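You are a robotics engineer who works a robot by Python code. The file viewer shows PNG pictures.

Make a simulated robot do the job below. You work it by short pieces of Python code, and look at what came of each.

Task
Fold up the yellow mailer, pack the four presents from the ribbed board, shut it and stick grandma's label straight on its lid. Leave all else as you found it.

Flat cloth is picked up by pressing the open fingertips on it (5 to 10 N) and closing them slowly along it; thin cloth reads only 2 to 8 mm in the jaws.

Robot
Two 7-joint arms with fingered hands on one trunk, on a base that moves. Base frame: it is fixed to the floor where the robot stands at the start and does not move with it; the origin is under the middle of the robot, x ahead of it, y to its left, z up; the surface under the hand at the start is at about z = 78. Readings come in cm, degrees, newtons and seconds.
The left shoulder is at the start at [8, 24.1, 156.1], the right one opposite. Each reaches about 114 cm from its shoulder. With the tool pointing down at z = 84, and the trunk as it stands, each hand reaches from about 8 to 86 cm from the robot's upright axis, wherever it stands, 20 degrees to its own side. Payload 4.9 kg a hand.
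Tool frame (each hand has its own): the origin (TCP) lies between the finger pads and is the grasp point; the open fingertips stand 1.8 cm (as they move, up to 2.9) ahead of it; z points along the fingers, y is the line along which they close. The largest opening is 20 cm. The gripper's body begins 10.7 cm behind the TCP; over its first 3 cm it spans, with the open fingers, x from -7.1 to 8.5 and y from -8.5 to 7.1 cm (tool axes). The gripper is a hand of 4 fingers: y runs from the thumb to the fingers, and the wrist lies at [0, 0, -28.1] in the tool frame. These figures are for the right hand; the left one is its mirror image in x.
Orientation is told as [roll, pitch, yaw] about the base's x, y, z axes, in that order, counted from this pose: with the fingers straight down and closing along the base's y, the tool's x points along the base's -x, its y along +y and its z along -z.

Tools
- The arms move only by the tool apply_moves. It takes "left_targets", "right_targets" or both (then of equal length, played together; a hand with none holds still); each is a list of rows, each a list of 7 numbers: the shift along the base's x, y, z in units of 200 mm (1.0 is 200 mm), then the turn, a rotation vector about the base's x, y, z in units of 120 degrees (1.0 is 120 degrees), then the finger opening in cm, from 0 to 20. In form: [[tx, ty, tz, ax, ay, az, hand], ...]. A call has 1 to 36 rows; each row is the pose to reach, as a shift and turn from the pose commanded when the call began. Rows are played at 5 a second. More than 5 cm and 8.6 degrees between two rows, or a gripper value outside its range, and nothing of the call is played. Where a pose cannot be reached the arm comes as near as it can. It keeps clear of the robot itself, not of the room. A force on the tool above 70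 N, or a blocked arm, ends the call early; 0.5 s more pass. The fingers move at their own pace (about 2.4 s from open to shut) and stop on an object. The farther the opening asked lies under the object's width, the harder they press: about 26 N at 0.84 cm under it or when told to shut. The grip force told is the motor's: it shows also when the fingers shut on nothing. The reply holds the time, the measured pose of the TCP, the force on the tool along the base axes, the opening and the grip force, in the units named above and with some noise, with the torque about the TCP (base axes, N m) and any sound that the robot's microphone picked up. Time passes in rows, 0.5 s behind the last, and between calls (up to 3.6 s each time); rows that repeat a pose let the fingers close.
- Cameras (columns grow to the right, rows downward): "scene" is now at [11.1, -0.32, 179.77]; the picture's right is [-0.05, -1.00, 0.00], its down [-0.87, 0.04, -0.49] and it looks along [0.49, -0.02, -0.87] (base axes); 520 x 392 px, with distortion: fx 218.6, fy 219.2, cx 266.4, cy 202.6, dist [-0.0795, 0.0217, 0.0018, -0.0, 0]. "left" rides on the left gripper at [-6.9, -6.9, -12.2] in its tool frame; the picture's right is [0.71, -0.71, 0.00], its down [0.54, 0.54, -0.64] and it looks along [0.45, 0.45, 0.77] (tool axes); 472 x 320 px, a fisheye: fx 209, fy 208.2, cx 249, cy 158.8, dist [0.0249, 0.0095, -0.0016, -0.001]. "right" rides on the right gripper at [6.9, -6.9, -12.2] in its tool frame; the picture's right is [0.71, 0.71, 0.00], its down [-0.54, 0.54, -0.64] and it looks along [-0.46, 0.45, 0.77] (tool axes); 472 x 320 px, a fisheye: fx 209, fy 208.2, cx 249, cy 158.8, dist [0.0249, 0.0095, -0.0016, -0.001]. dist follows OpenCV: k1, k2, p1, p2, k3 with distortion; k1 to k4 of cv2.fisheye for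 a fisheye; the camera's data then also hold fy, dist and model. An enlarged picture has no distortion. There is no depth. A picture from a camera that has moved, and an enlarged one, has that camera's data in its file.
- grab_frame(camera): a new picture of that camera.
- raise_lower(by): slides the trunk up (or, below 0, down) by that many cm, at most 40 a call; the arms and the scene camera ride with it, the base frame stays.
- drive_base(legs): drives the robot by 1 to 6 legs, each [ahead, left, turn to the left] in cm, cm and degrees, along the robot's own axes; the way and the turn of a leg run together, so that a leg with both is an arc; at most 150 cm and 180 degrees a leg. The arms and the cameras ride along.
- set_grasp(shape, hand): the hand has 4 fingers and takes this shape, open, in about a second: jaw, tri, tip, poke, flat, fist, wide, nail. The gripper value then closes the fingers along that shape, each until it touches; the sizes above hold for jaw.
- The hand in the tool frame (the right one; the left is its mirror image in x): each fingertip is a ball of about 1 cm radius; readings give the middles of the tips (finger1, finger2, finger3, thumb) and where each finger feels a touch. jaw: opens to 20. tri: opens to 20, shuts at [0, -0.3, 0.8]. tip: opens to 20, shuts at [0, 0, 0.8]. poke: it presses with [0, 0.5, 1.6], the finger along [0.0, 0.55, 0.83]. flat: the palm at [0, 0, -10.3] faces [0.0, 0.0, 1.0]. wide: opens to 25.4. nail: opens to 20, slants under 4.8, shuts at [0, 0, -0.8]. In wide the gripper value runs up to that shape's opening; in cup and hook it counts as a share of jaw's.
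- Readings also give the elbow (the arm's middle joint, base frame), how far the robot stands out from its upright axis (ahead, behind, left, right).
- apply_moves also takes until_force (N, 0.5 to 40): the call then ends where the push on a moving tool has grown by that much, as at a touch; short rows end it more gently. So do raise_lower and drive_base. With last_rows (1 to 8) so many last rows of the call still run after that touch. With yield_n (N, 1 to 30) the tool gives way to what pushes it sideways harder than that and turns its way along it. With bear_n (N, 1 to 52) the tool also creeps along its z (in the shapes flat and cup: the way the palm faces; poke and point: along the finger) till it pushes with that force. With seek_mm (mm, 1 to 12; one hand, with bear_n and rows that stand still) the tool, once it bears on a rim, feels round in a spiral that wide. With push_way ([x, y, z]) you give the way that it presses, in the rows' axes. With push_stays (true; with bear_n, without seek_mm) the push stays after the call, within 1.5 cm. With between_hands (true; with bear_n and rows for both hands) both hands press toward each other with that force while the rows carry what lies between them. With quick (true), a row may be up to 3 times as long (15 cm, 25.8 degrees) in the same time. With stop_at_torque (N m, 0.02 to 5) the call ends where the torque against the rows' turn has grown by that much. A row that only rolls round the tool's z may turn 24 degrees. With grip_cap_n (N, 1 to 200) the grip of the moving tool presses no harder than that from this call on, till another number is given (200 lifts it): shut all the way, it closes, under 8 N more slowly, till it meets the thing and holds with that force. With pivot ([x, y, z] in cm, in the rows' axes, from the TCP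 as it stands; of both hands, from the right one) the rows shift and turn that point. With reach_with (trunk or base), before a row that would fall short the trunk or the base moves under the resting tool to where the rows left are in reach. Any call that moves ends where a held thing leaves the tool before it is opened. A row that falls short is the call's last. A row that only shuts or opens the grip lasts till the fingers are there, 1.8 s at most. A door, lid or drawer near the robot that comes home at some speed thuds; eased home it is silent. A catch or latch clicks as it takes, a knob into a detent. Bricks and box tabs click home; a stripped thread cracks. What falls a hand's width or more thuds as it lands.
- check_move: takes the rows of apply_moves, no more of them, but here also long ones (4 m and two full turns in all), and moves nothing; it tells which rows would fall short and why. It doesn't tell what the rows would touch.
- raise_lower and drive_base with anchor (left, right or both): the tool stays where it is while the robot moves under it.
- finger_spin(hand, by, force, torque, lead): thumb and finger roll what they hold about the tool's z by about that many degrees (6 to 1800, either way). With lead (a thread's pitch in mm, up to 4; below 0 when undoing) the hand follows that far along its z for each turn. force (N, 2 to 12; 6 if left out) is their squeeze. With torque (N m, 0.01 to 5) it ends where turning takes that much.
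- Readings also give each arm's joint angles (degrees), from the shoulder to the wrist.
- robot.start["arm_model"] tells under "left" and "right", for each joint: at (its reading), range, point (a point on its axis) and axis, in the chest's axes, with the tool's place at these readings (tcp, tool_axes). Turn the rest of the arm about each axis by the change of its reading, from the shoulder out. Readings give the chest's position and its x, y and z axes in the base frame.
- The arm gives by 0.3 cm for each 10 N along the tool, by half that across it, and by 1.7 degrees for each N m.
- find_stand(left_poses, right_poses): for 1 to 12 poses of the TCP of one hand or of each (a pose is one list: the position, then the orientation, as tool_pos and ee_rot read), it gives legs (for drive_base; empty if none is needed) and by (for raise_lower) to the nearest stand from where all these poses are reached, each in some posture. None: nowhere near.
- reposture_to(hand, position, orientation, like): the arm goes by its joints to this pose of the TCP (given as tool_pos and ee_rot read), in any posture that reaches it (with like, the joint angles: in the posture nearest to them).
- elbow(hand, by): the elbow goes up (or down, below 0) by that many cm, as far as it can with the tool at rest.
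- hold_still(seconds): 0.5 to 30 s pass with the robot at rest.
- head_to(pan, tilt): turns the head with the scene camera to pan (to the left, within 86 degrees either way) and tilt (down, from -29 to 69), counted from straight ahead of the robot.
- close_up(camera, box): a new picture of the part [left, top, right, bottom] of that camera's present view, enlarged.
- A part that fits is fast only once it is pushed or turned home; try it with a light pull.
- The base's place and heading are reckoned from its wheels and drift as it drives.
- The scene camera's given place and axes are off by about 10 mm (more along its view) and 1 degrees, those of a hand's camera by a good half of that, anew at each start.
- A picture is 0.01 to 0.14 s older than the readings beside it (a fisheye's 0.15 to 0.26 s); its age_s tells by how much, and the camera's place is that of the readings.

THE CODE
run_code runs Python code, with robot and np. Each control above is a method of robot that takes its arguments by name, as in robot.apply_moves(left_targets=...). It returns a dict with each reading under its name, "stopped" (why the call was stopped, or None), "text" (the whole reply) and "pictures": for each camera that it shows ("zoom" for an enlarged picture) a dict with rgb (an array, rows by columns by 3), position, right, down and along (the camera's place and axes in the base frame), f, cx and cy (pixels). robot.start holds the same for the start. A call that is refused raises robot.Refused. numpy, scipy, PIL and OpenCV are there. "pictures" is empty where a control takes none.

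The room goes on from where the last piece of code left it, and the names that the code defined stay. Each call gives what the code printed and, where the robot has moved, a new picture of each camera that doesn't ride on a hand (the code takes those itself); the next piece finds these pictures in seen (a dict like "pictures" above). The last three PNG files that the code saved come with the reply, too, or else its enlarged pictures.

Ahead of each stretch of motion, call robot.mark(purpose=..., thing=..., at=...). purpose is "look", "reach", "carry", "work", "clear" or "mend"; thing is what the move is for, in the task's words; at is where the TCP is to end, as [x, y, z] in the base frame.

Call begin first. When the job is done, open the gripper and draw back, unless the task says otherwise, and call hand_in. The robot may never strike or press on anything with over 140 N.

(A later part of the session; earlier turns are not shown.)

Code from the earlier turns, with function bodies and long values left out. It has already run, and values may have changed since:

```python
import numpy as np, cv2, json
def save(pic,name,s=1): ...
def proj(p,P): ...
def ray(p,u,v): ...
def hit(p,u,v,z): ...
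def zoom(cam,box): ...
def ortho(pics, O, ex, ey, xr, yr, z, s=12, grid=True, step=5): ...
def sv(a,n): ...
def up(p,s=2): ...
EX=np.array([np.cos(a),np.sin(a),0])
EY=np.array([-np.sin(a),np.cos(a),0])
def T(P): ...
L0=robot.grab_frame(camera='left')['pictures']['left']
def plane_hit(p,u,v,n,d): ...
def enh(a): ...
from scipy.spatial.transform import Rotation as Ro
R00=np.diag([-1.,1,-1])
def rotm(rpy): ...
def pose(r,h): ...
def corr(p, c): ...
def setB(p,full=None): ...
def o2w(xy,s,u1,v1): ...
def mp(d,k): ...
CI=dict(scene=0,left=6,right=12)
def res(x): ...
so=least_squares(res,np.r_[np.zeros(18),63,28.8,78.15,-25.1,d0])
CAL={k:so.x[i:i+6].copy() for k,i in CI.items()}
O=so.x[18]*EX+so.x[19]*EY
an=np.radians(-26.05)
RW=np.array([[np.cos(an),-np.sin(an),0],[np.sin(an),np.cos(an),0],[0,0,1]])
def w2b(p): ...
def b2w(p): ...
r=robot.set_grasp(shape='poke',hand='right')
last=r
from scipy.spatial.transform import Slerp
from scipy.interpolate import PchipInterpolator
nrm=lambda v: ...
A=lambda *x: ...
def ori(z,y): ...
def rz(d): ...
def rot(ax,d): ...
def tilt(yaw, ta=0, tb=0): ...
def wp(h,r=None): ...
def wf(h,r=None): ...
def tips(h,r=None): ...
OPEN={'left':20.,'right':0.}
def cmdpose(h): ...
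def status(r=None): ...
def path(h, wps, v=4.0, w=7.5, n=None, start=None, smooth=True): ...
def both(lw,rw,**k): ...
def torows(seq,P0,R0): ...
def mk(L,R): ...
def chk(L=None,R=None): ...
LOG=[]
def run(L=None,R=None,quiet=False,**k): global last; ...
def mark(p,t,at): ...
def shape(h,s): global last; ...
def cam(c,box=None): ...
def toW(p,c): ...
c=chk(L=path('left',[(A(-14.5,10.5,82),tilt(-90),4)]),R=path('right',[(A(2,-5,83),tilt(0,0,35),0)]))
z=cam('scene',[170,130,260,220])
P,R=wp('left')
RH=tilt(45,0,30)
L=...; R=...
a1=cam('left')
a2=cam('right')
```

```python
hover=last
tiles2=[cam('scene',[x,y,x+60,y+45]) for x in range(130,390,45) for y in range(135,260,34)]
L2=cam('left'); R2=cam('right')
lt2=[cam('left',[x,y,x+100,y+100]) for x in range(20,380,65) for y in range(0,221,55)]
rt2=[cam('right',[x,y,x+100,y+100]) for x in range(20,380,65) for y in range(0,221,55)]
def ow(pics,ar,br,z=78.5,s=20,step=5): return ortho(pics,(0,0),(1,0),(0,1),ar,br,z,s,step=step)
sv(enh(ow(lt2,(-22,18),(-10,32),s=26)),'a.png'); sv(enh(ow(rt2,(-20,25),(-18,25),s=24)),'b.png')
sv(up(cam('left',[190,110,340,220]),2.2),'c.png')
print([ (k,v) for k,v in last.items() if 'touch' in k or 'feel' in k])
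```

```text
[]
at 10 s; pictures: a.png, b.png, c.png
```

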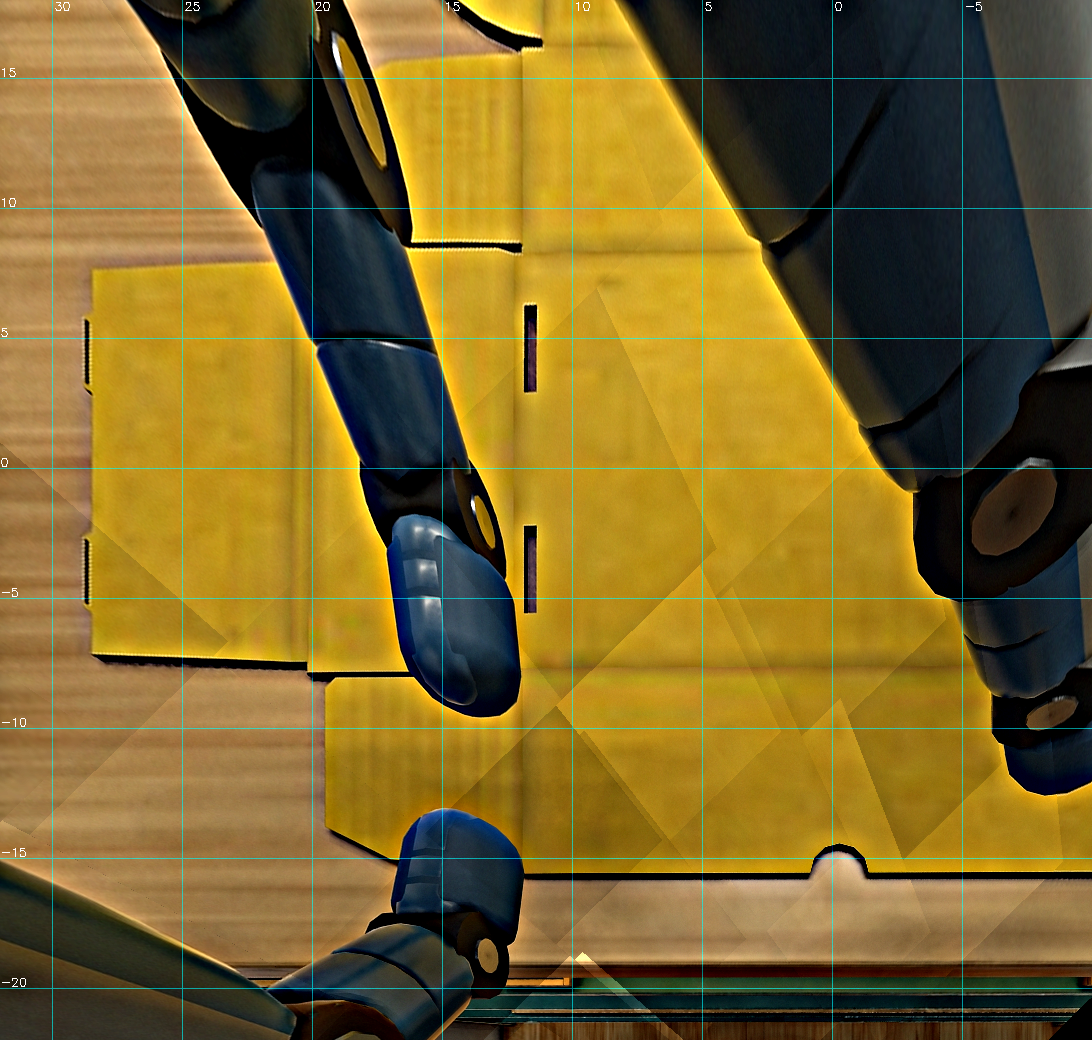

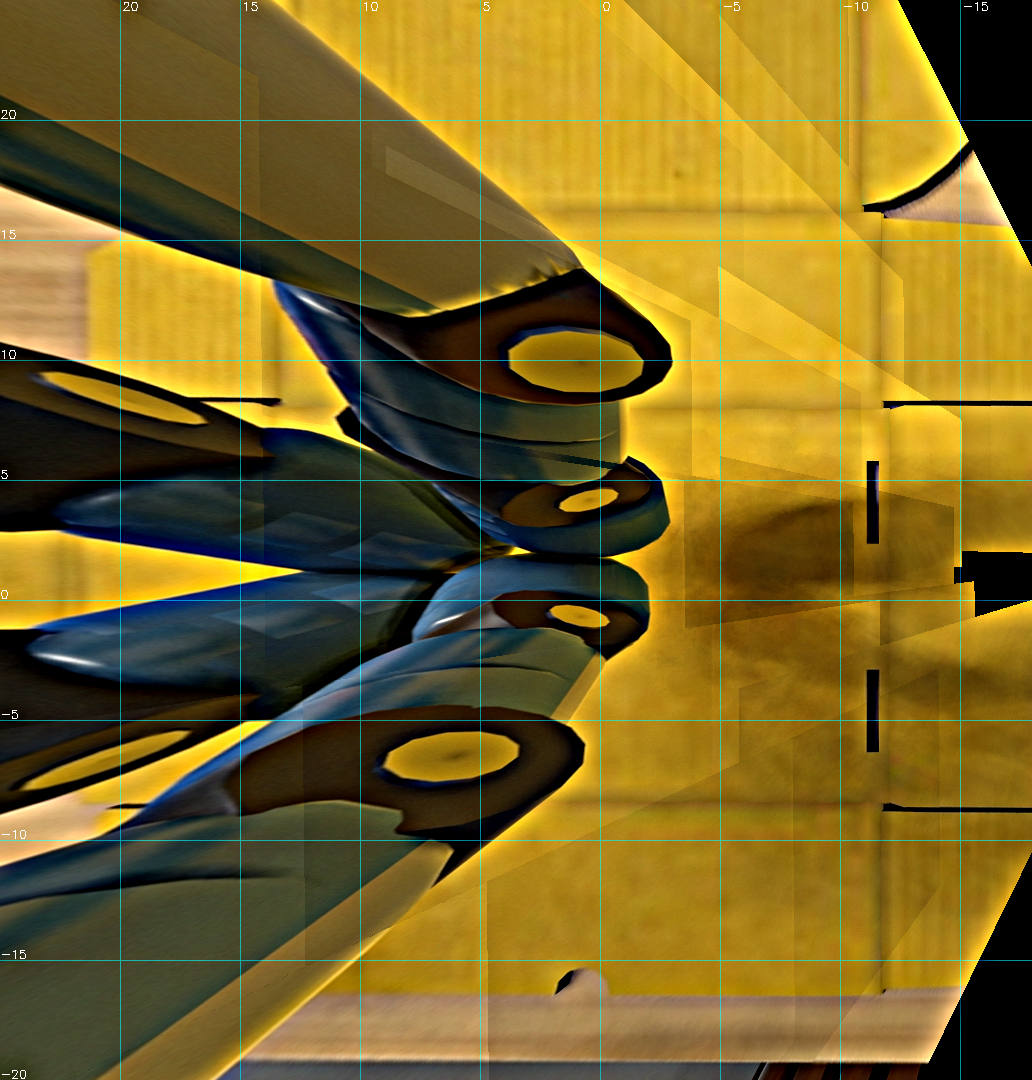

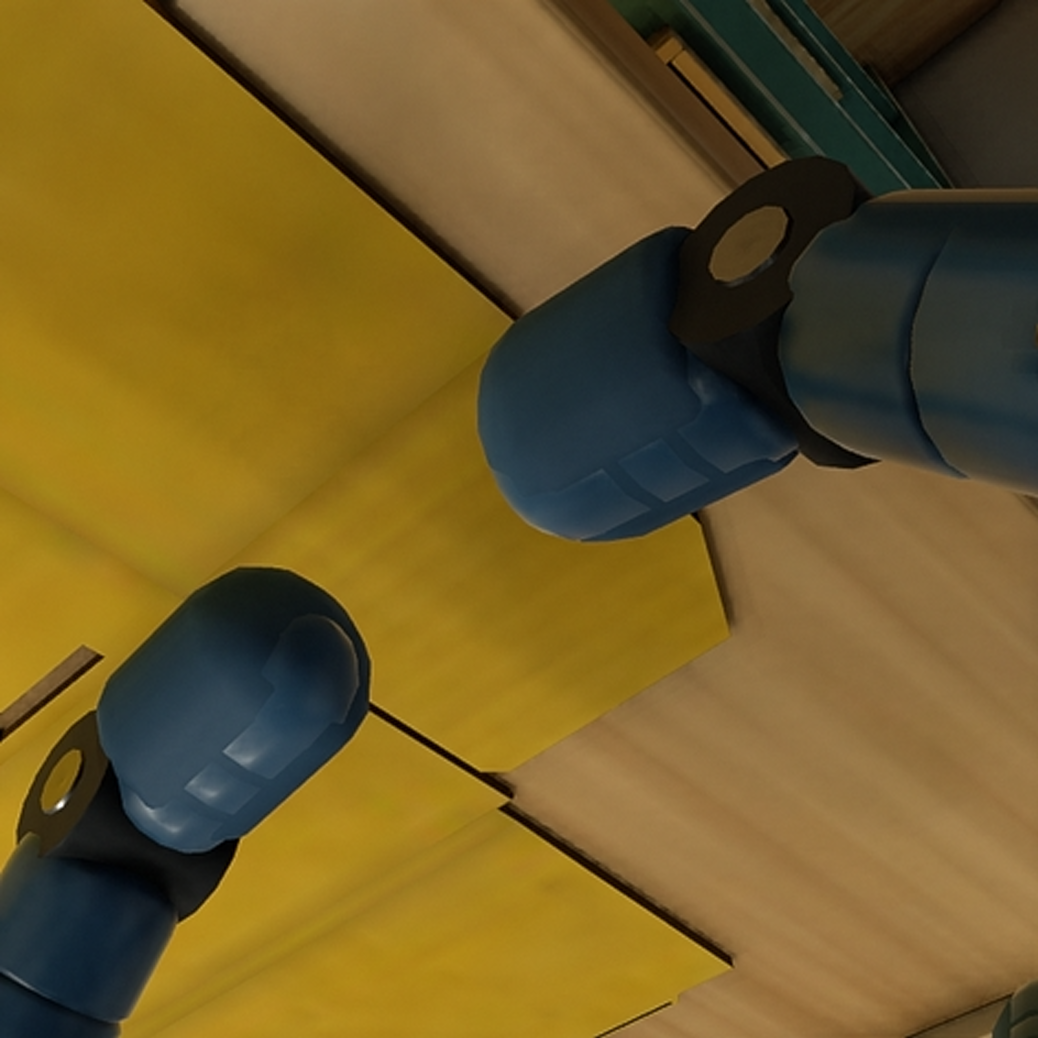

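```python
mark('work','yellow mailer',A(1.5,-5.6,80.7))
R=path('right',[(A(1.5,-5.6,79.5),RH,0)],v=0.3)
run(R=R,until_force=8)
print(last['text']); print(tips('right'))
```

```text
t 12.6 stopped: stopped in row 12 (right hand): the force on the tool changed by as much as was asked; the commanded pose now lies on the row's line, as far along as the tool got {"right joints allow a turn about the tool's z of": [300.0, -40.0], 'stopped in row 12 (right hand)': "the force on the tool changed by as much as was asked; the commanded pose now lies on the row's line, as far along as the tool got"}
left [-15.02  10.4   83.1 ] z [-0. -0. -1.] y [ 1.  0. -0.] F [0.63 0.53 0.2 ] M [-0.03 -0.   -0.02] open 3.42 grip 0.0 q [-10.6, -16.5, -8.4, 110.9, -2.5, -94.7, 18.6] elb [-54.48  23.81 112.02]
right [ 1.94 -5.67 80.59] z [ 0.    0.5  -0.87] y [-0.71  0.61  0.35] F [ 1.56 -0.46  2.  ] M [-0.    0.05  0.  ] open 0.0 grip 26.2 q [-30.0, 3.7, 24.6, 83.2, 28.5, -84.0, -132.0] elb [-39.32 -23.48 111.65]
clock: 12.6
left_tool_pos: [61.03, 15.52, 83.1]
left_ee_rot: [-0.2, 0.0, -116.0]
left_ft_force: [0.8, 0.2, 0.2]
left_moment: [-0.03, 0.01, -0.02]
left_opening: 3.42
left_grasp_force: 0.0
left_shape: nail
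left_fingertips: [[-14.55, -0.07, -1.29], [0.01, 2.66, -0.82], [14.44, 0.03, -1.25], [-0.11, -2.77, -0.79]]
left_joint angles: [-10.6, -16.5, -8.4, 110.9, -2.5, -94.7, 18.6]
left_elbow: [31.47, 44.9, 112.02]
right_tool_pos: [69.21, -6.36, 80.59]
right_ee_rot: [22.1, -20.8, 14.8]
right_ft_force: [1.2, -1.1, 2.0]
right_moment: [0.02, 0.05, 0.0]
right_opening: 0.0
right_grasp_force: 26.2
right_shape: jaw
right_fingertips: [[0.85, 0.03, 0.87], [-0.01, 1.12, 0.98], [-0.83, -0.05, 0.87], [0.02, -0.95, 0.89]]
right_joint angles: [-30.0, 3.7, 24.6, 83.2, 28.5, -84.0, -132.0]
right_elbow: [24.32, -4.25, 111.65]
right joints allow a turn about the tool's z of: [300.0, -40.0]
trunk travel left (down, up): [-57.9, 26.1]
robot x, y, heading: [20.92, 21.65, -26.1]
stands out: [62.9, 30.0, 33.2, 34.8]
chest position: [21.29, 21.74, 156.05]
chest axes: [[0.8982, -0.4395, -0.0022], [0.4395, 0.8982, 0.0], [0.002, -0.001, 1.0]]
head pan, tilt: [-2.7, 60.4]
stopped in row 12 (right hand): the force on the tool changed by as much as was asked; the commanded pose now lies on the row's line, as far along as the tool got
[[ 1.32 -5.73 79.55]
 [ 1.15 -4.48 80.14]
 [ 2.56 -4.75 80.11]
 [ 2.6  -5.82 79.48]]
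at 13 s; pictures: scene
```

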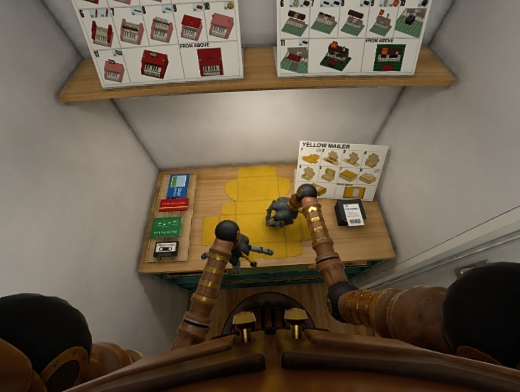

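```python
def hold(h,n=12,rows=4):
    global last
    last=robot.apply_moves(**{h+'_targets':[[0,0,0,0,0,0,OPEN[h]]]*rows},bear_n=n,push_way=[0,0,-1],push_stays=True); status()
hold('right')
mark('reach','yellow mailer front wall',A(-14.6,10.4,78.6))
RN=tilt(-90,2.5,0)
run(L=path('left',[(A(-14.7,10.4,80.0),RN,3.5,1.2),(A(-14.7,10.4,78.0),RN,3.5,0.2)],smooth=False),until_force=3)
print(tips('left'),[ (k,v) for k,v in last.items() if 'touch' in k or 'feel' in k])
sv(up(cam('left',[190,110,340,220]),2.2),'c.png')
```

```text
t 13.6 stopped: None {'left_mean force': [-0.31, -0.17, -0.14], 'right_mean force': [0.71, -0.96, 9.33], 'right_still pressing with': 12, "right joints allow a turn about the tool's z of": [300.0, -40.0]}
left [-15.04  10.39  83.09] z [-0.  0. -1.] y [ 1.  0. -0.] F [ 0.4   0.09 -0.2 ] M [-0.    0.01  0.01] open 3.42 grip 0.1 q [-10.6, -16.4, -8.4, 110.8, -2.5, -94.7, 18.6] elb [-54.3   23.67 112.28]
right [ 2.03 -5.62 80.65] z [ 0.01  0.5  -0.86] y [-0.71  0.61  0.35] F [ 1.24 -1.17 11.8 ] M [-0.   -0.07  0.03] open 0.0 grip 25.5 q [-29.9, 3.6, 24.5, 83.0, 28.6, -83.7, -132.2] elb [-39.32 -23.48 111.65]
t 17.6 stopped: stopped in row 13 (left hand): the force on the tool changed by as much as was asked; the commanded pose now lies on the row's line, as far along as the tool got {'left_touch': [None, [-0.28, 2.13, 0.08], None, None], 'right_still pressing with': 12, "left joints allow a turn about the tool's z of": [230.0, -110.0], 'stopped in row 13 (left hand)': "the force on the tool changed by as much as was asked; the commanded pose now lies on the row's line, as far along as the tool got"}
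left [-14.65  10.44  78.28] z [ 0.04  0.01 -1.  ] y [ 1.   -0.    0.04] F [0.41 0.31 2.2 ] M [-0.   -0.04  0.02] open 3.47 grip 0.0 q [-10.7, -17.1, -8.4, 104.7, -3.4, -85.6, 19.0] elb [-54.75  23.76 112.32]
right [ 2.03 -5.62 80.65] z [ 0.01  0.5  -0.86] y [-0.71  0.61  0.35] F [ 0.89 -0.9  11.2 ] M [-0.05 -0.01 -0.02] open 0.0 grip 25.9 q [-29.9, 3.6, 24.5, 83.0, 28.6, -83.7, -132.2] elb [-39.32 -23.48 111.65]
[[-14.79  -4.12  79.49]
 [-12.03  10.44  79.21]
 [-14.66  24.87  79.61]
 [-17.45  10.33  78.95]] [('left_touch', [None, [-0.28, 2.13, 0.08], None, None])]
at 18 s; pictures: scene, c.png
```

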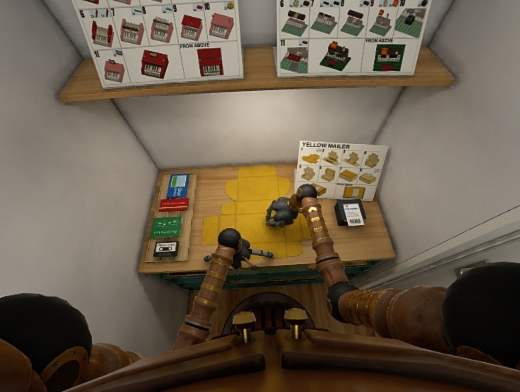

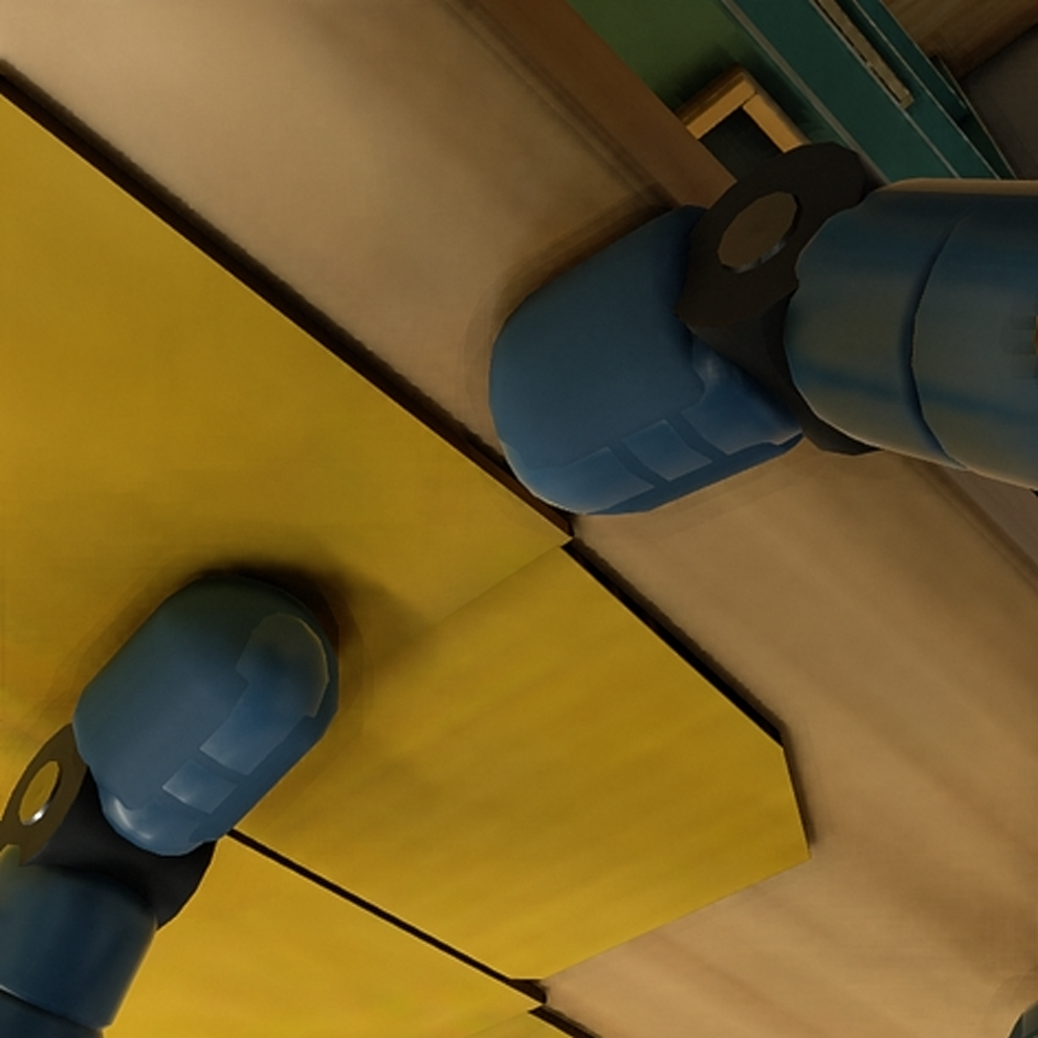

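```python
mark('work','yellow mailer front wall',A(-13.0,10.4,78.4))
NT=A(0,-2.22,0.1)
P,R=wp('left'); n0=P+R@NT; print(n0)
RN=tilt(-90,5,0)
seq=[(n0+A(d,0,-0.05)-RN@NT,RN,3.5) for d in [0.2,0.5,0.8,1.0,1.15,1.3,1.4,1.5,1.6,1.7,1.8]]
run(L=seq,bear_n=3,push_way=[0,0,-1],until_force=6)
def touch(): print([ (k,v) for k,v in last.items() if 'touch' in k or 'feel' in k])
touch(); print(last['left_fingertips'],tips('left')); P,R=wp('left'); print(P+R@NT)
sv(up(cam('left',[190,110,340,220]),2.2),'c.png')
```

```text
[-16.86  10.44  78.09]
t 19.6 stopped: stopped in row 8 (left hand): the force on the tool changed by as much as was asked; the commanded pose now lies on the row's line, as far along as the tool got {'left_touch': [None, None, None, [-0.18, -2.52, 0.18]], 'right_still pressing with': 12, "left joints allow a turn about the tool's z of": [230.0, -110.0], 'stopped in row 8 (left hand)': "the force on the tool changed by as much as was asked; the commanded pose now lies on the row's line, as far along as the tool got"}
left [-13.67  10.38  78.47] z [ 0.08 -0.01 -1.  ] y [1.   0.   0.08] F [-1.07 -0.08  2.1 ] M [-0.02  0.04 -0.02] open 3.59 grip 0.0 q [-10.6, -17.1, -8.1, 104.7, -3.4, -83.4, 18.6] elb [-54.75  23.76 112.32]
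right [ 2.03 -5.62 80.64] z [ 0.01  0.5  -0.86] y [-0.71  0.61  0.35] F [ 0.04 -0.76 12.2 ] M [-0.05 -0.06  0.01] open 0.0 grip 26.1 q [-29.9, 3.7, 24.5, 83.0, 28.6, -83.7, -132.2] elb [-39.32 -23.48 111.65]
[('left_touch', [None, None, None, [-0.18, -2.52, 0.18]])]
[[-14.55, -0.07, -1.29], [0.01, 2.66, -0.82], [14.44, 0.03, -1.25], [-0.03, -2.83, -0.77]] [[-13.82  -4.16  79.85]
 [-11.08  10.4   79.49]
 [-13.74  24.83  79.62]
 [-16.55  10.35  79.02]]
[-15.87  10.38  78.2 ]
at 20 s; pictures: scene, c.png
```

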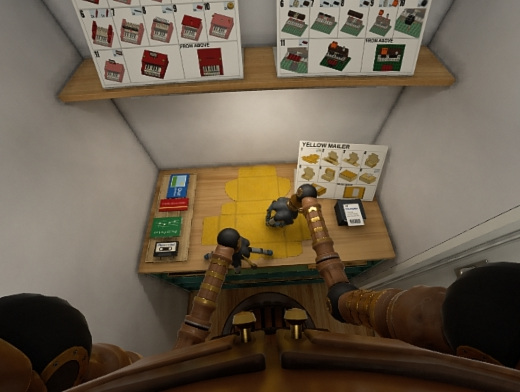

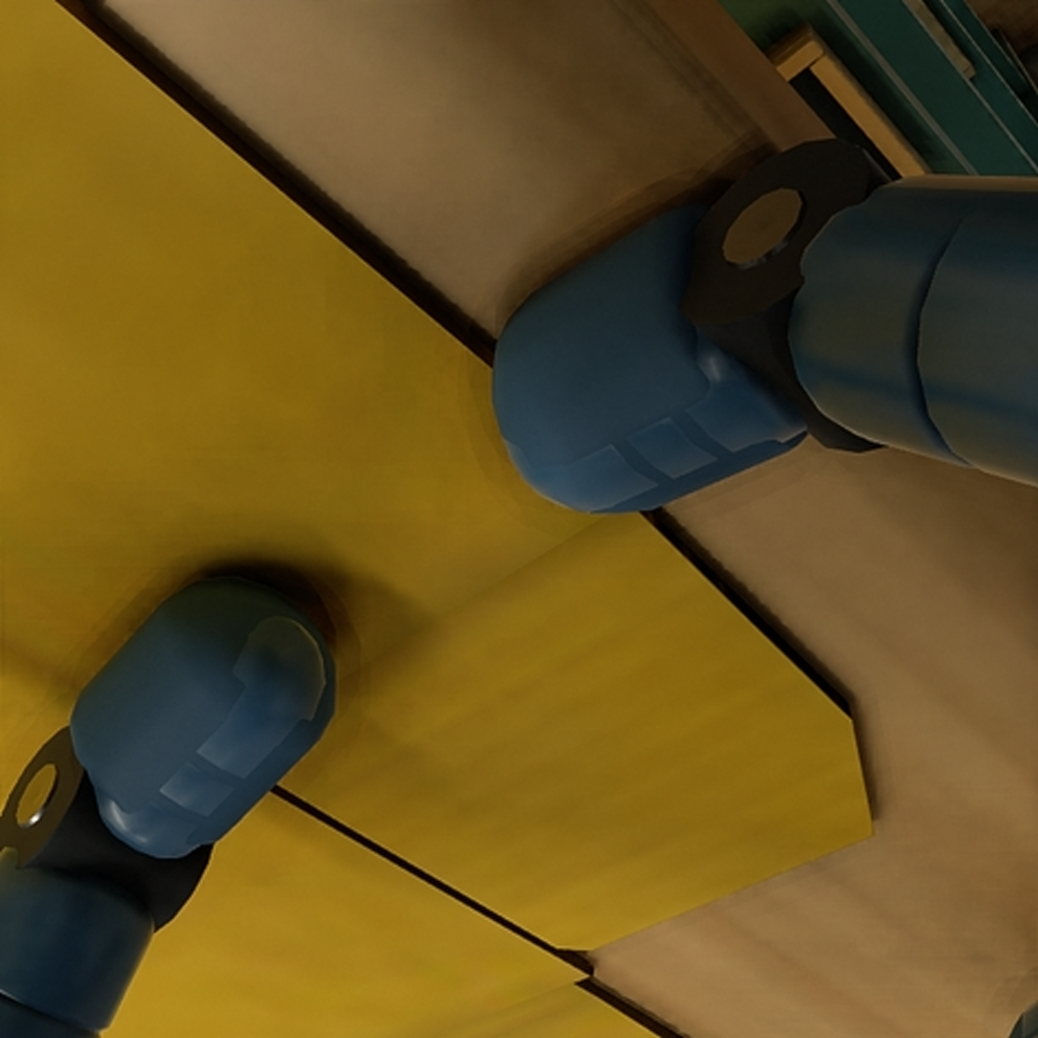

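```python
def rel(h,ds,**k):
    global last
    last=robot.apply_moves(**{h+'_targets':[[float(x) for x in np.r_[RW@np.asarray(d,float)/20,0,0,0,OPEN[h]]] for d in ds]},**k); LOG.append({a:b for a,b in last.items() if a!='pictures'}); status()
z0=cam('left',[215,115,315,205])
rel('left',[(0.12,0,-0.03),(0.25,0,-0.03),(0.38,0,-0.03),(0.38,0,-0.03),(0.38,0,-0.03)])
print(last['left_fingertips'],tips('left')[3])
z1=cam('left',[215,115,315,205]); sv(np.hstack([up(z0,1.6),up(z1,1.6)]),'c.png')
```

```text
t 21.0 stopped: None {'left_mean force': [-5.85, 3.62, 5.28], 'left_touch': [None, None, None, [-0.16, -2.48, 0.25]], 'right_mean force': [1.22, -1.55, 11.42], 'right_still pressing with': 12, "left joints allow a turn about the tool's z of": [230.0, -120.0]}
left [-13.39  10.46  78.44] z [ 0.07 -0.01 -1.  ] y [1.   0.   0.07] F [-6.38  1.44  6.1 ] M [-0.02  0.17 -0.07] open 3.58 grip 0.1 q [-10.5, -16.6, -8.0, 104.4, -3.2, -83.7, 18.4] elb [-54.48  23.87 112.28]
right [ 2.05 -5.63 80.64] z [ 0.01  0.5  -0.86] y [-0.71  0.61  0.35] F [ 2.27 -0.78 12.8 ] M [-0.04 -0.08  0.02] open 0.0 grip 25.9 q [-29.9, 3.7, 24.5, 82.9, 28.5, -83.6, -132.3] elb [-38.95 -23.7  111.85]
[[-14.55, -0.07, -1.29], [0.01, 2.66, -0.82], [14.44, 0.03, -1.25], [-0.03, -2.82, -0.69]] [-16.26  10.43  78.92]
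at 21 s; pictures: scene, c.png
```

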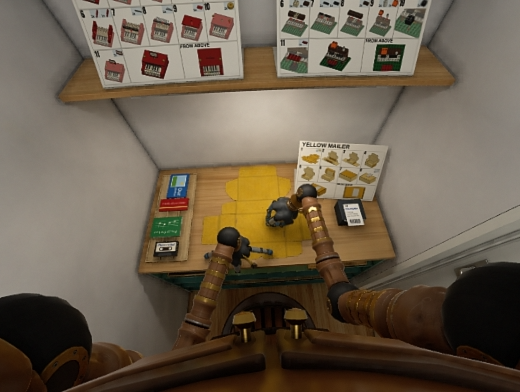

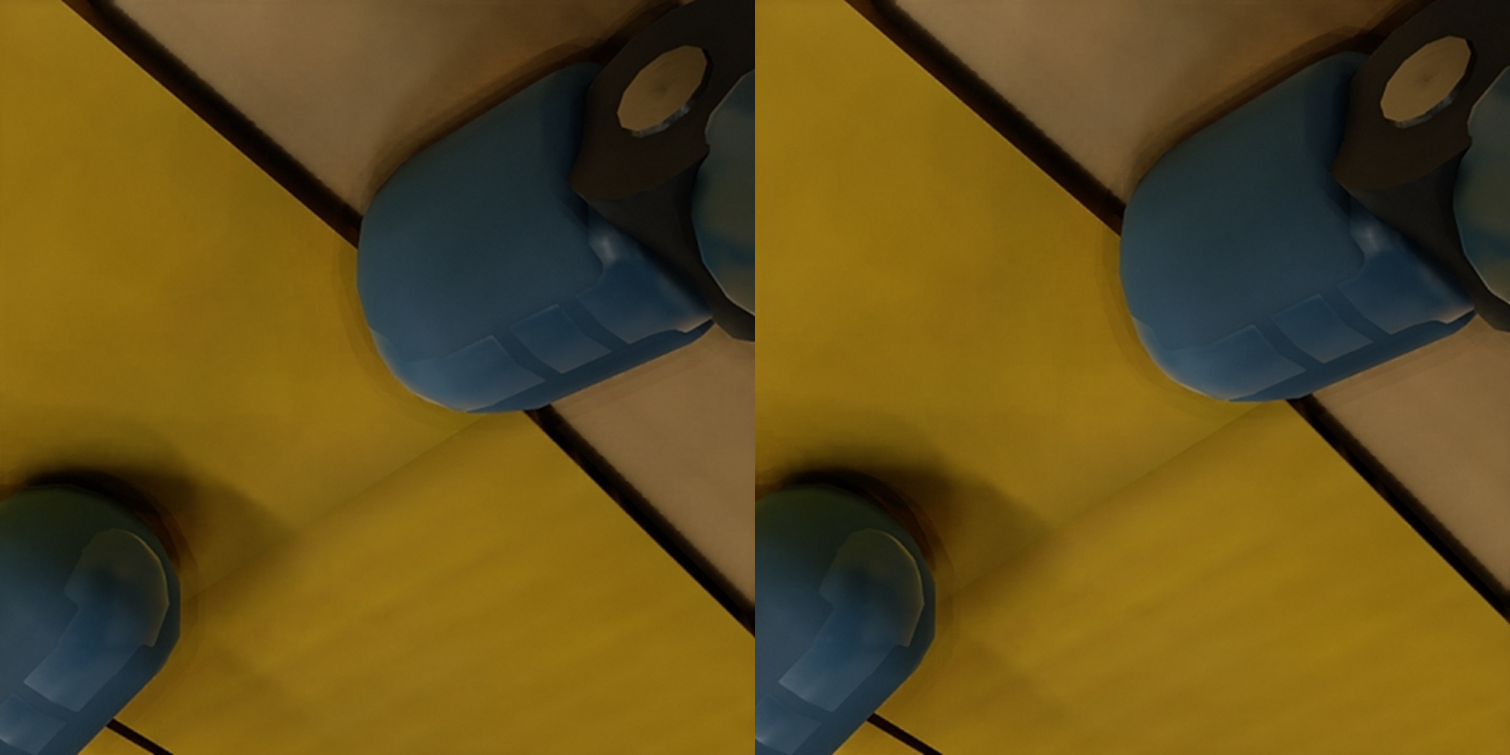

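```python
ds=[(7.75*(1-np.cos(t)),0,7.75*np.sin(t)) for t in np.radians([1,2,3.5,5,7,9,12,15])]
rel('left',ds,bear_n=3.5,push_way=[float(x) for x in RW@A(1,0,0)])
print(last['left_fingertips'],tips('left')[3])
z1=cam('left',[150,60,380,250]); sv(up(z1,2),'c.png')
```

```text
t 23.1 stopped: None {'right_still pressing with': 12, "left joints allow a turn about the tool's z of": [230.0, -120.0]}
left [-12.85  10.36  80.38] z [ 0.08 -0.01 -1.  ] y [1.   0.   0.08] F [0.76 0.04 0.5 ] M [ 0.   -0.01 -0.01] open 3.56 grip 0.0 q [-10.5, -16.5, -8.1, 107.0, -3.3, -86.1, 18.4] elb [-54.22  23.67 112.16]
right [ 1.94 -5.73 80.56] z [ 0.01  0.5  -0.87] y [-0.71  0.61  0.35] F [ 1.55 -1.58 11.3 ] M [-0.   -0.07 -0.01] open 0.0 grip 26.1 q [-29.9, 3.6, 24.5, 83.0, 28.6, -83.6, -132.2] elb [-39.03 -23.96 111.77]
[[-14.55, -0.07, -1.29], [0.01, 2.66, -0.82], [14.44, 0.03, -1.25], [0.03, -2.69, -0.83]] [-15.6   10.39  80.99]
at 23 s; pictures: scene, c.png
```

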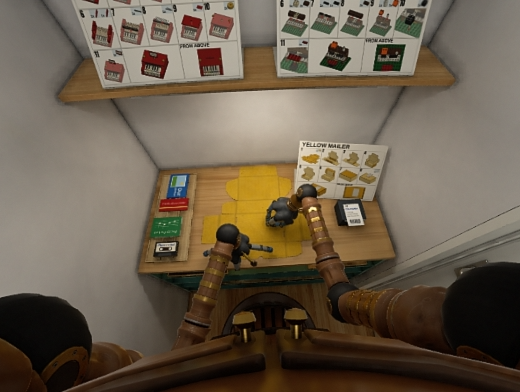

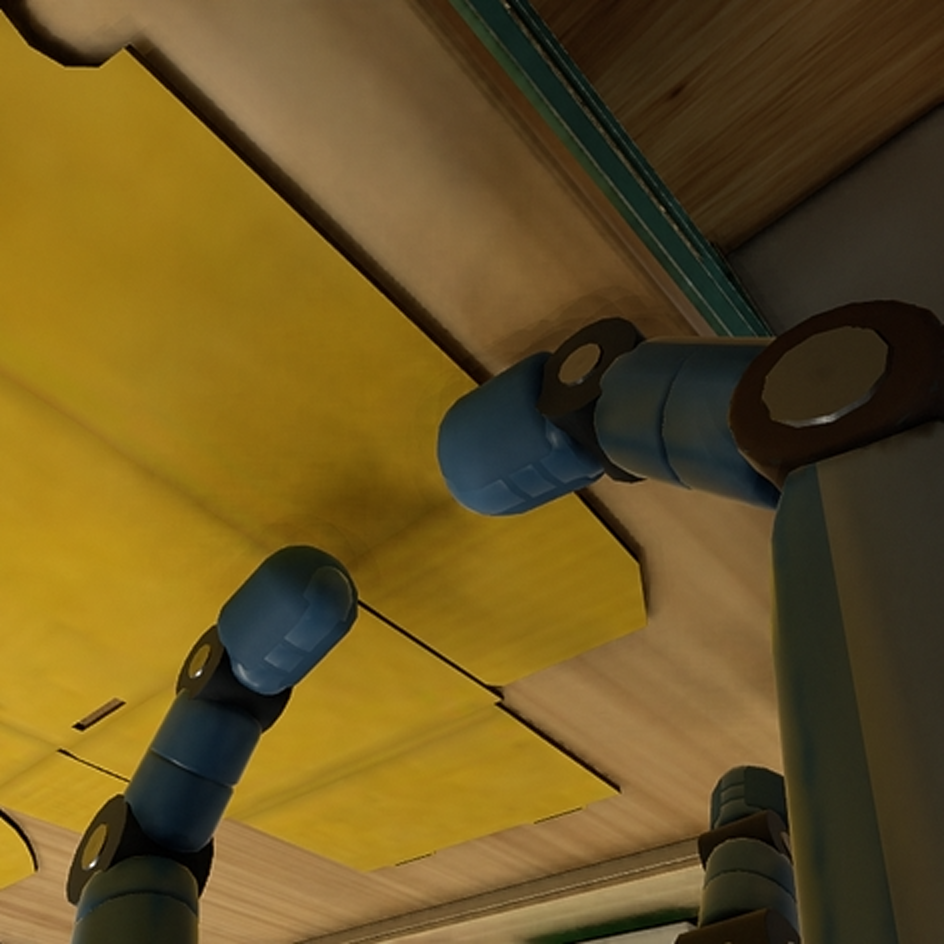

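```python
L0w=toW(setB(L0),'left'); print('room corner',hit(L0w,260,207.5,0),hit(L0w,375,178,0),hit(L0w,222,141,0))
print('robot axis',b2w([20.92,21.65,0]))
# mailer model: floor frame, z up from the inner face
DM=dict(Wd=8.0,Lh=12.2,H=7.76,Hb=8.0,ear=7.45,so=7.75,br=0.7,inn=7.9,lid=15.4,tuck=7.3)
def Hm(axis,pt,deg):
    R=rot(axis,deg); M=np.eye(4); M[:3,:3]=R; M[:3,3]=np.asarray(pt,float)-R@np.asarray(pt,float); return M
ANG0=dict(f=0,k=0,l=0,t=0,**{n+s:0 for n in('ef','ek','w','o','r','i') for s in 'LR'})
def panels(ps,an):
    g={**ANG0,**an}; M0=np.eye(4); M0[:3,:3]=rz(ps[3])@rot([0,1,0],-g.get('pitch',0))@rot([1,0,0],g.get('roll',0)); M0[:3,3]=ps[:3]
    out={}
    def add(n,M,pts): out[n]=(np.c_[np.array(pts,float),np.zeros(len(pts)),np.ones(len(pts))]@M.T)[:,:3]
    add('floor',M0,[(-8,-12.3),(-8,12.3),(8,12.3),(8,-12.3)])
    Mf=M0@Hm([0,1,0],[-8,0,0],g['f']); add('f',Mf,[(-8,-12.17),(-15.76,-12.17),(-15.76,-1.05),(-14.7,0),(-15.76,1.05),(-15.76,12.17),(-8,12.17)])
    Mk=M0@Hm([0,-1,0],[8,0,0],g['k']); add('k',Mk,[(8,-12.17),(16,-12.17),(16,12.17),(8,12.17)])
    Ml=Mk@Hm([0,-1,0],[16,0,0],g['l']); add('l',Ml,[(16,-11.3),(31.4,-11.3),(31.4,11.3),(16,11.3)])
    Mt=Ml@Hm([0,-1,0],[31.4,0,0],g['t']); add('t',Mt,[(31.4,-10.85),(36.7,-10.85),(38.1,-10.3),(38.6,-8.9),(38.6,8.9),(38.1,10.3),(36.7,10.85),(31.4,10.85)])
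    for s,n in((1,'L'),(-1,'R')):
        m=lambda pts:[(a,s*b) for a,b in pts]; ax=[s,0,0]
        add('ef'+n,Mf@Hm(ax,[0,s*12.17,0],g['ef'+n]),m([(-8.3,12.17),(-15.55,12.17),(-15.2,17.2),(-13.96,19.62),(-8.3,19.62)]))
        add('ek'+n,Mk@Hm(ax,[0,s*12.17,0],g['ek'+n]),m([(8.3,12.17),(15.55,12.17),(15.2,17.2),(13.96,19.62),(8.3,19.62)]))
        add('w'+n,Ml@Hm(ax,[0,s*11.3,0],g['w'+n]),m([(16.1,11.3),(16.3,12.5),(17.2,14.1),(19.2,16.0),(22.64,18.2),(28.26,18.2),(30.75,11.3)]))
        Mo=M0@Hm(ax,[0,s*12.4,0],g['o'+n]); add('o'+n,Mo,m([(-8.06,12.4),(-8.06,20.25),(8.06,20.25),(8.06,12.4)]))
        Mr=Mo@Hm(ax,[0,s*20.25,0],g['r'+n]); add('r'+n,Mr,m([(-7.7,20.25),(-7.7,20.9),(7.7,20.9),(7.7,20.25)]))
        Mi=Mr@Hm(ax,[0,s*20.9,0],g['i'+n]); add('i'+n,Mi,m([(-7.7,20.9),(-7.36,28.58),(7.36,28.58),(7.7,20.9)]))
    return out
def overlay(p,ps,an,s=2,extra=None,only=None):
    im=up(p,s).copy()
    for n,pl in panels(ps,an).items():
        if only and n not in only: continue
        q=np.vstack([np.linspace(pl[i],pl[(i+1)%len(pl)],8) for i in range(len(pl))]); uv=(proj(p,q)+.5)*s-.5
        cv2.polylines(im,[np.round(np.clip(uv,-5e3,5e3)*8).astype(np.int32)],True,(0,90,255),1,cv2.LINE_AA,3)
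    if extra is not None:
        for e in np.atleast_2d(extra): cv2.circle(im,tuple(int(x) for x in (proj(p,e)+.5)*s),4,(255,0,0),1)
    return im
PS=A(0,0,78.35,0)
sv(overlay(cam('scene',[195,155,330,270]),PS,{},2.4),'a.png')
sv(overlay(cam('left'),PS,{},2.4),'b.png')
```

```text
room corner [-138.96   56.63   -0.  ] [-139.33  -42.95    0.  ] [-66.34  58.49   0.  ]
robot axis [-53.75  -1.71   0.  ]
at 23 s; pictures: a.png, b.png
```

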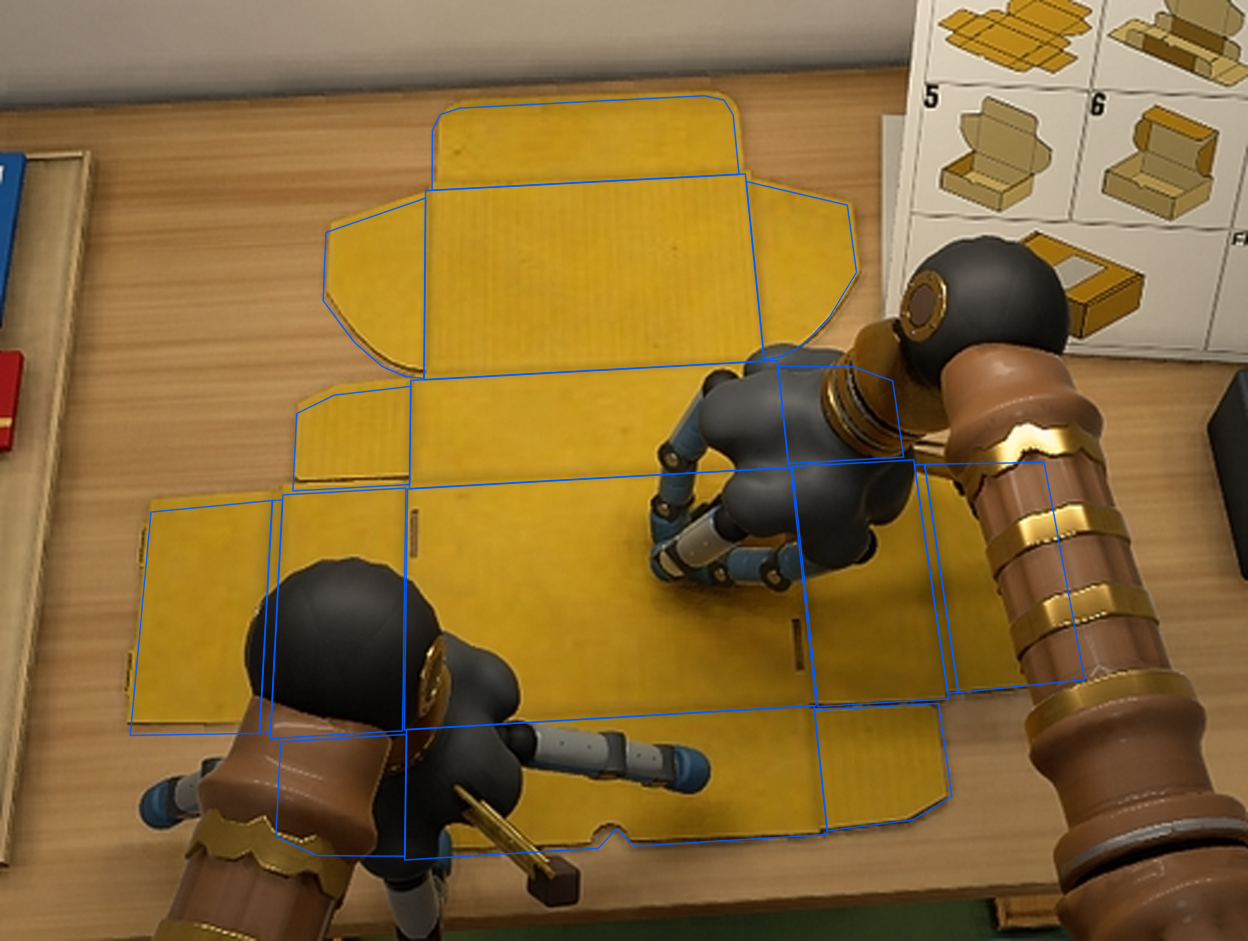

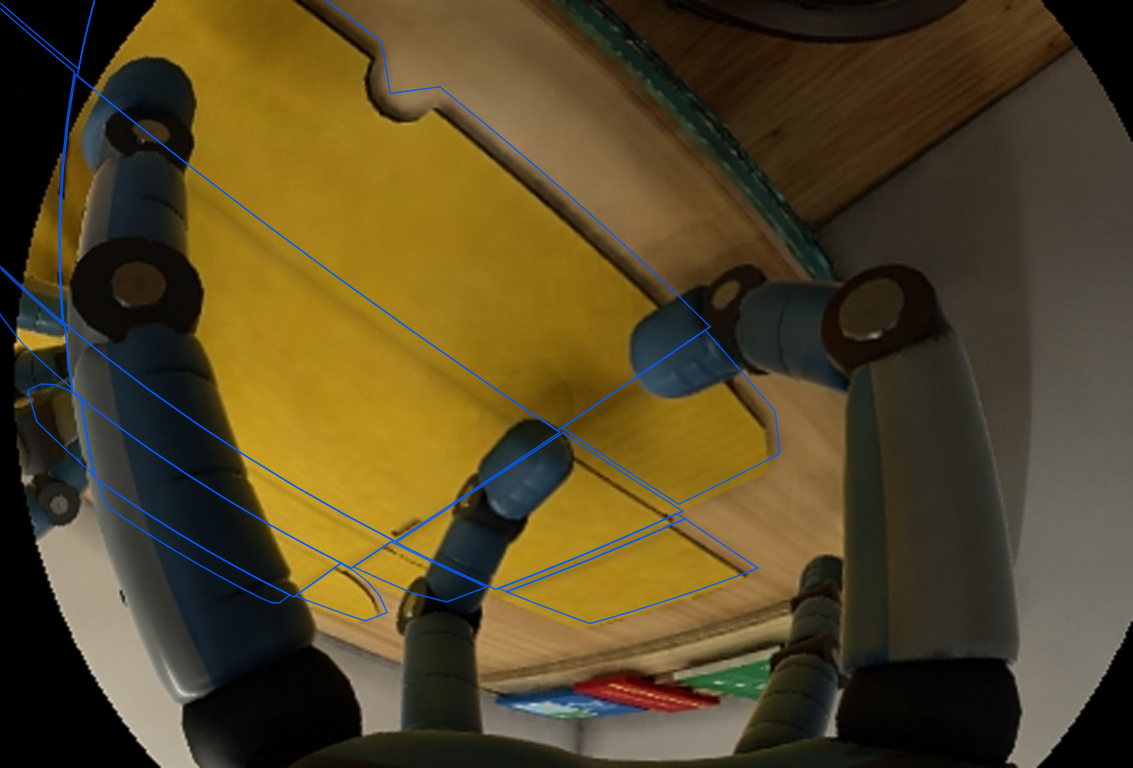

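```python
mark('work','yellow mailer',A(-15.3,-5.7,80.6))
last=robot.drive_base(legs=[[-17.2,0,0]]); status(); print(last['robot x, y, heading'])
t3=[cam('scene',[x,y,x+87,y+65]) for x in range(130,370,65) for y in range(110,260,48)]
sv(ow(t3,(-40,42),(-45,60),z=78.35,s=13),'a.png')
```

```text
t 24.4 stopped: None {}
left [-30.51  10.24  80.46] z [ 0.09 -0.01 -1.  ] y [ 1.   -0.    0.09] F [0.05 0.36 0.4 ] M [-0.03 -0.12 -0.03] open 3.57 grip 0.0 q [-10.5, -16.4, -8.1, 106.9, -3.3, -85.9, 18.4] elb [-71.9   23.84 112.04]
right [-15.99  -5.81  80.57] z [ 0.01  0.5  -0.87] y [-0.71  0.62  0.35] F [ 0.44 -0.67  6.4 ] M [-0.07 -0.08 -0.02] open 0.0 grip 25.6 q [-29.9, 3.7, 24.5, 82.6, 28.6, -83.3, -132.4] elb [-56.67 -24.01 111.72]
[5.42, 29.85, -26.4]
at 24 s; pictures: scene, a.png
```

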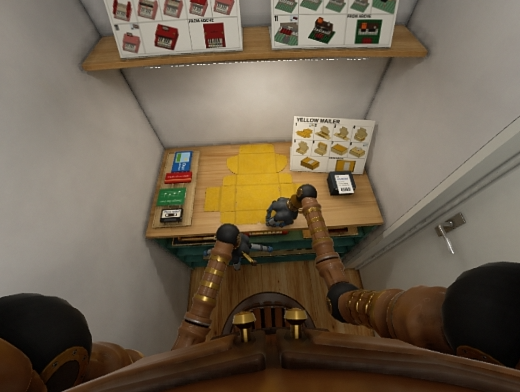

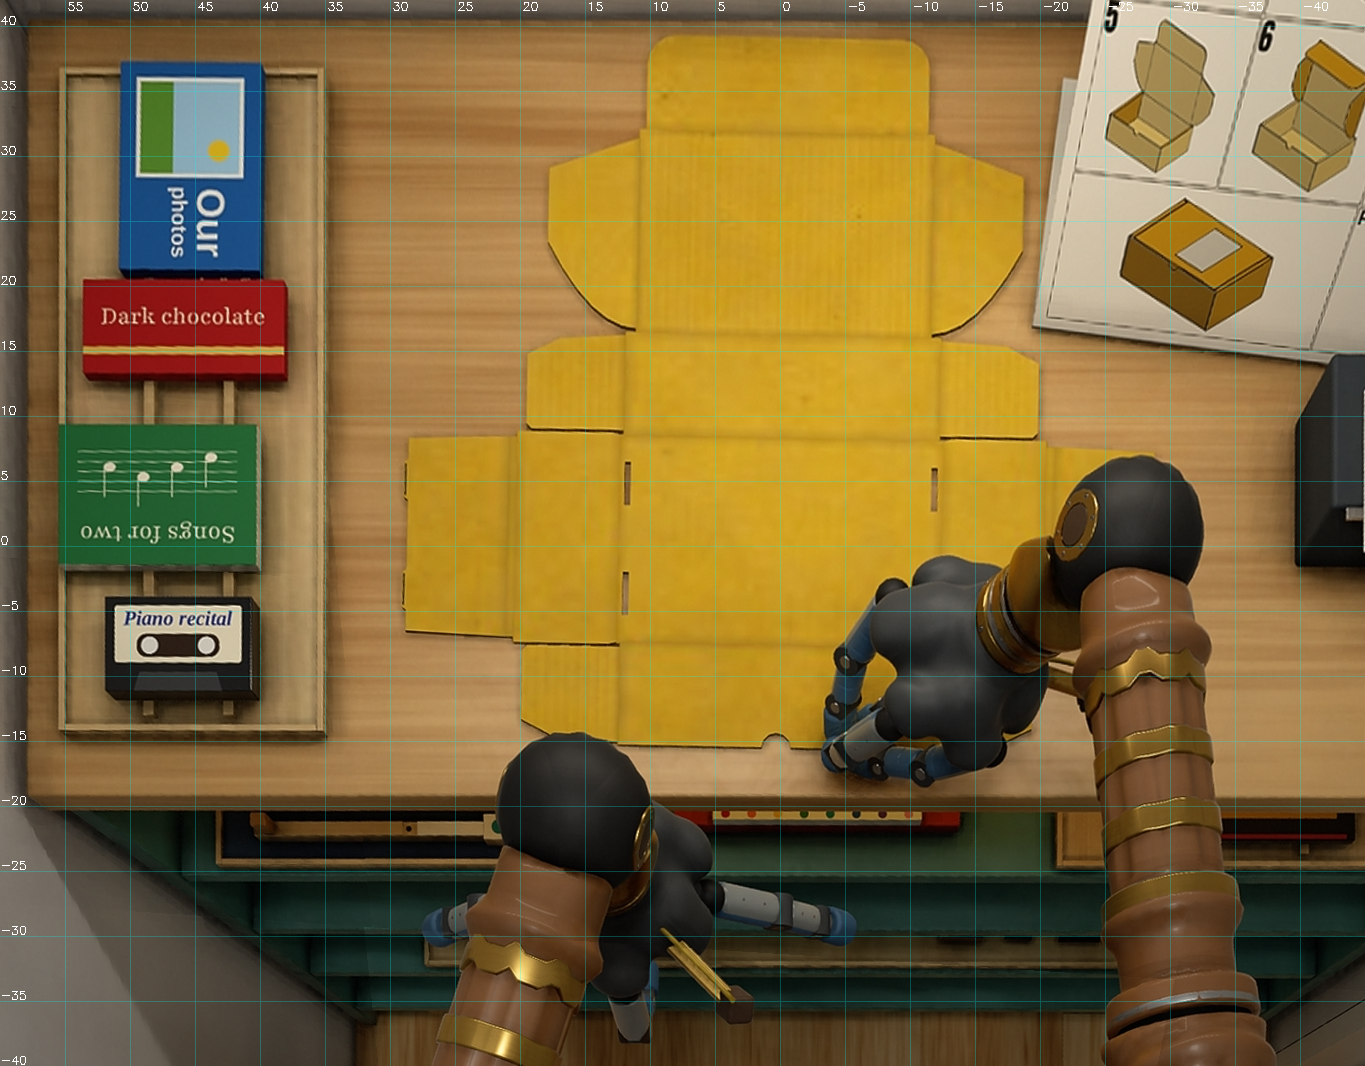

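```python
def toolcam(h):
    p=cam(h); P,R=wp(h); q=dict(p); q['position']=(p['position']-P)@R
    for k in('right','down','along'): q[k]=p[k]@R
    return q
TL,TR=toolcam('left'),toolcam('right')
X=A(1,0,0);Y=A(0,1,0);Z=A(0,0,1)
for n,c,px,nn,d in [('nail PIP',TL,(726,263),X,-1.05),('nail DIP',TL,(604,258),X,-.85),('nail base',TL,(775,610),X,0),('nail tip',TL,(566,296),X,0),('open PIP',TL,(812,229),X,-1.05),('open DIP',TL,(765,128),X,-.85),
  ('shut PIP',TR,(350,263),X,1.05),('shut DIP',TR,(452,257),X,.85),('shut base',TR,(230,545),X,0),('poke PIP',TR,(437,340),X,1.05),('poke DIP',TR,(505,298),X,.85),('curl PIP',TR,(770,210),Y,-1.05),('curl DIP',TR,(628,233),Y,-.85),('curl tip',TR,(583,305),Y,0)]:
    print(n,plane_hit(c,px[0]/2,px[1]/2,nn,d))
print(tips('right'),[ (k,v) for k,v in last.items() if 'touch' in k])
sv(overlay(cam('right'),A(0.45,0.05,78.35,-1.1),{},2.4),'b.png')
```

```text
nail PIP [-1.05 -7.3  -5.47]
nail DIP [-0.85 -4.74 -2.21]
nail base [  0.    -5.47 -11.45]
nail tip [ 0.   -2.76 -1.31]
open PIP [-1.05 -9.07 -6.14]
open DIP [ -0.85 -10.55  -1.99]
shut PIP [ 1.05 -5.84 -5.68]
shut DIP [ 0.85 -3.18 -2.29]
shut base [  0.    -5.72 -11.35]
poke PIP [ 1.05 -3.37 -6.14]
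poke DIP [ 0.85 -0.93 -2.21]
curl PIP [ 8.18 -1.05 -6.06]
curl DIP [ 5.24 -0.85 -3.31]
curl tip [ 2.99  0.   -3.62]
[[-16.55  -5.8   79.49]
 [-16.76  -4.62  80.12]
 [-15.53  -4.83  80.12]
 [-15.27  -6.03  79.51]] []
at 24 s; pictures: b.png
```

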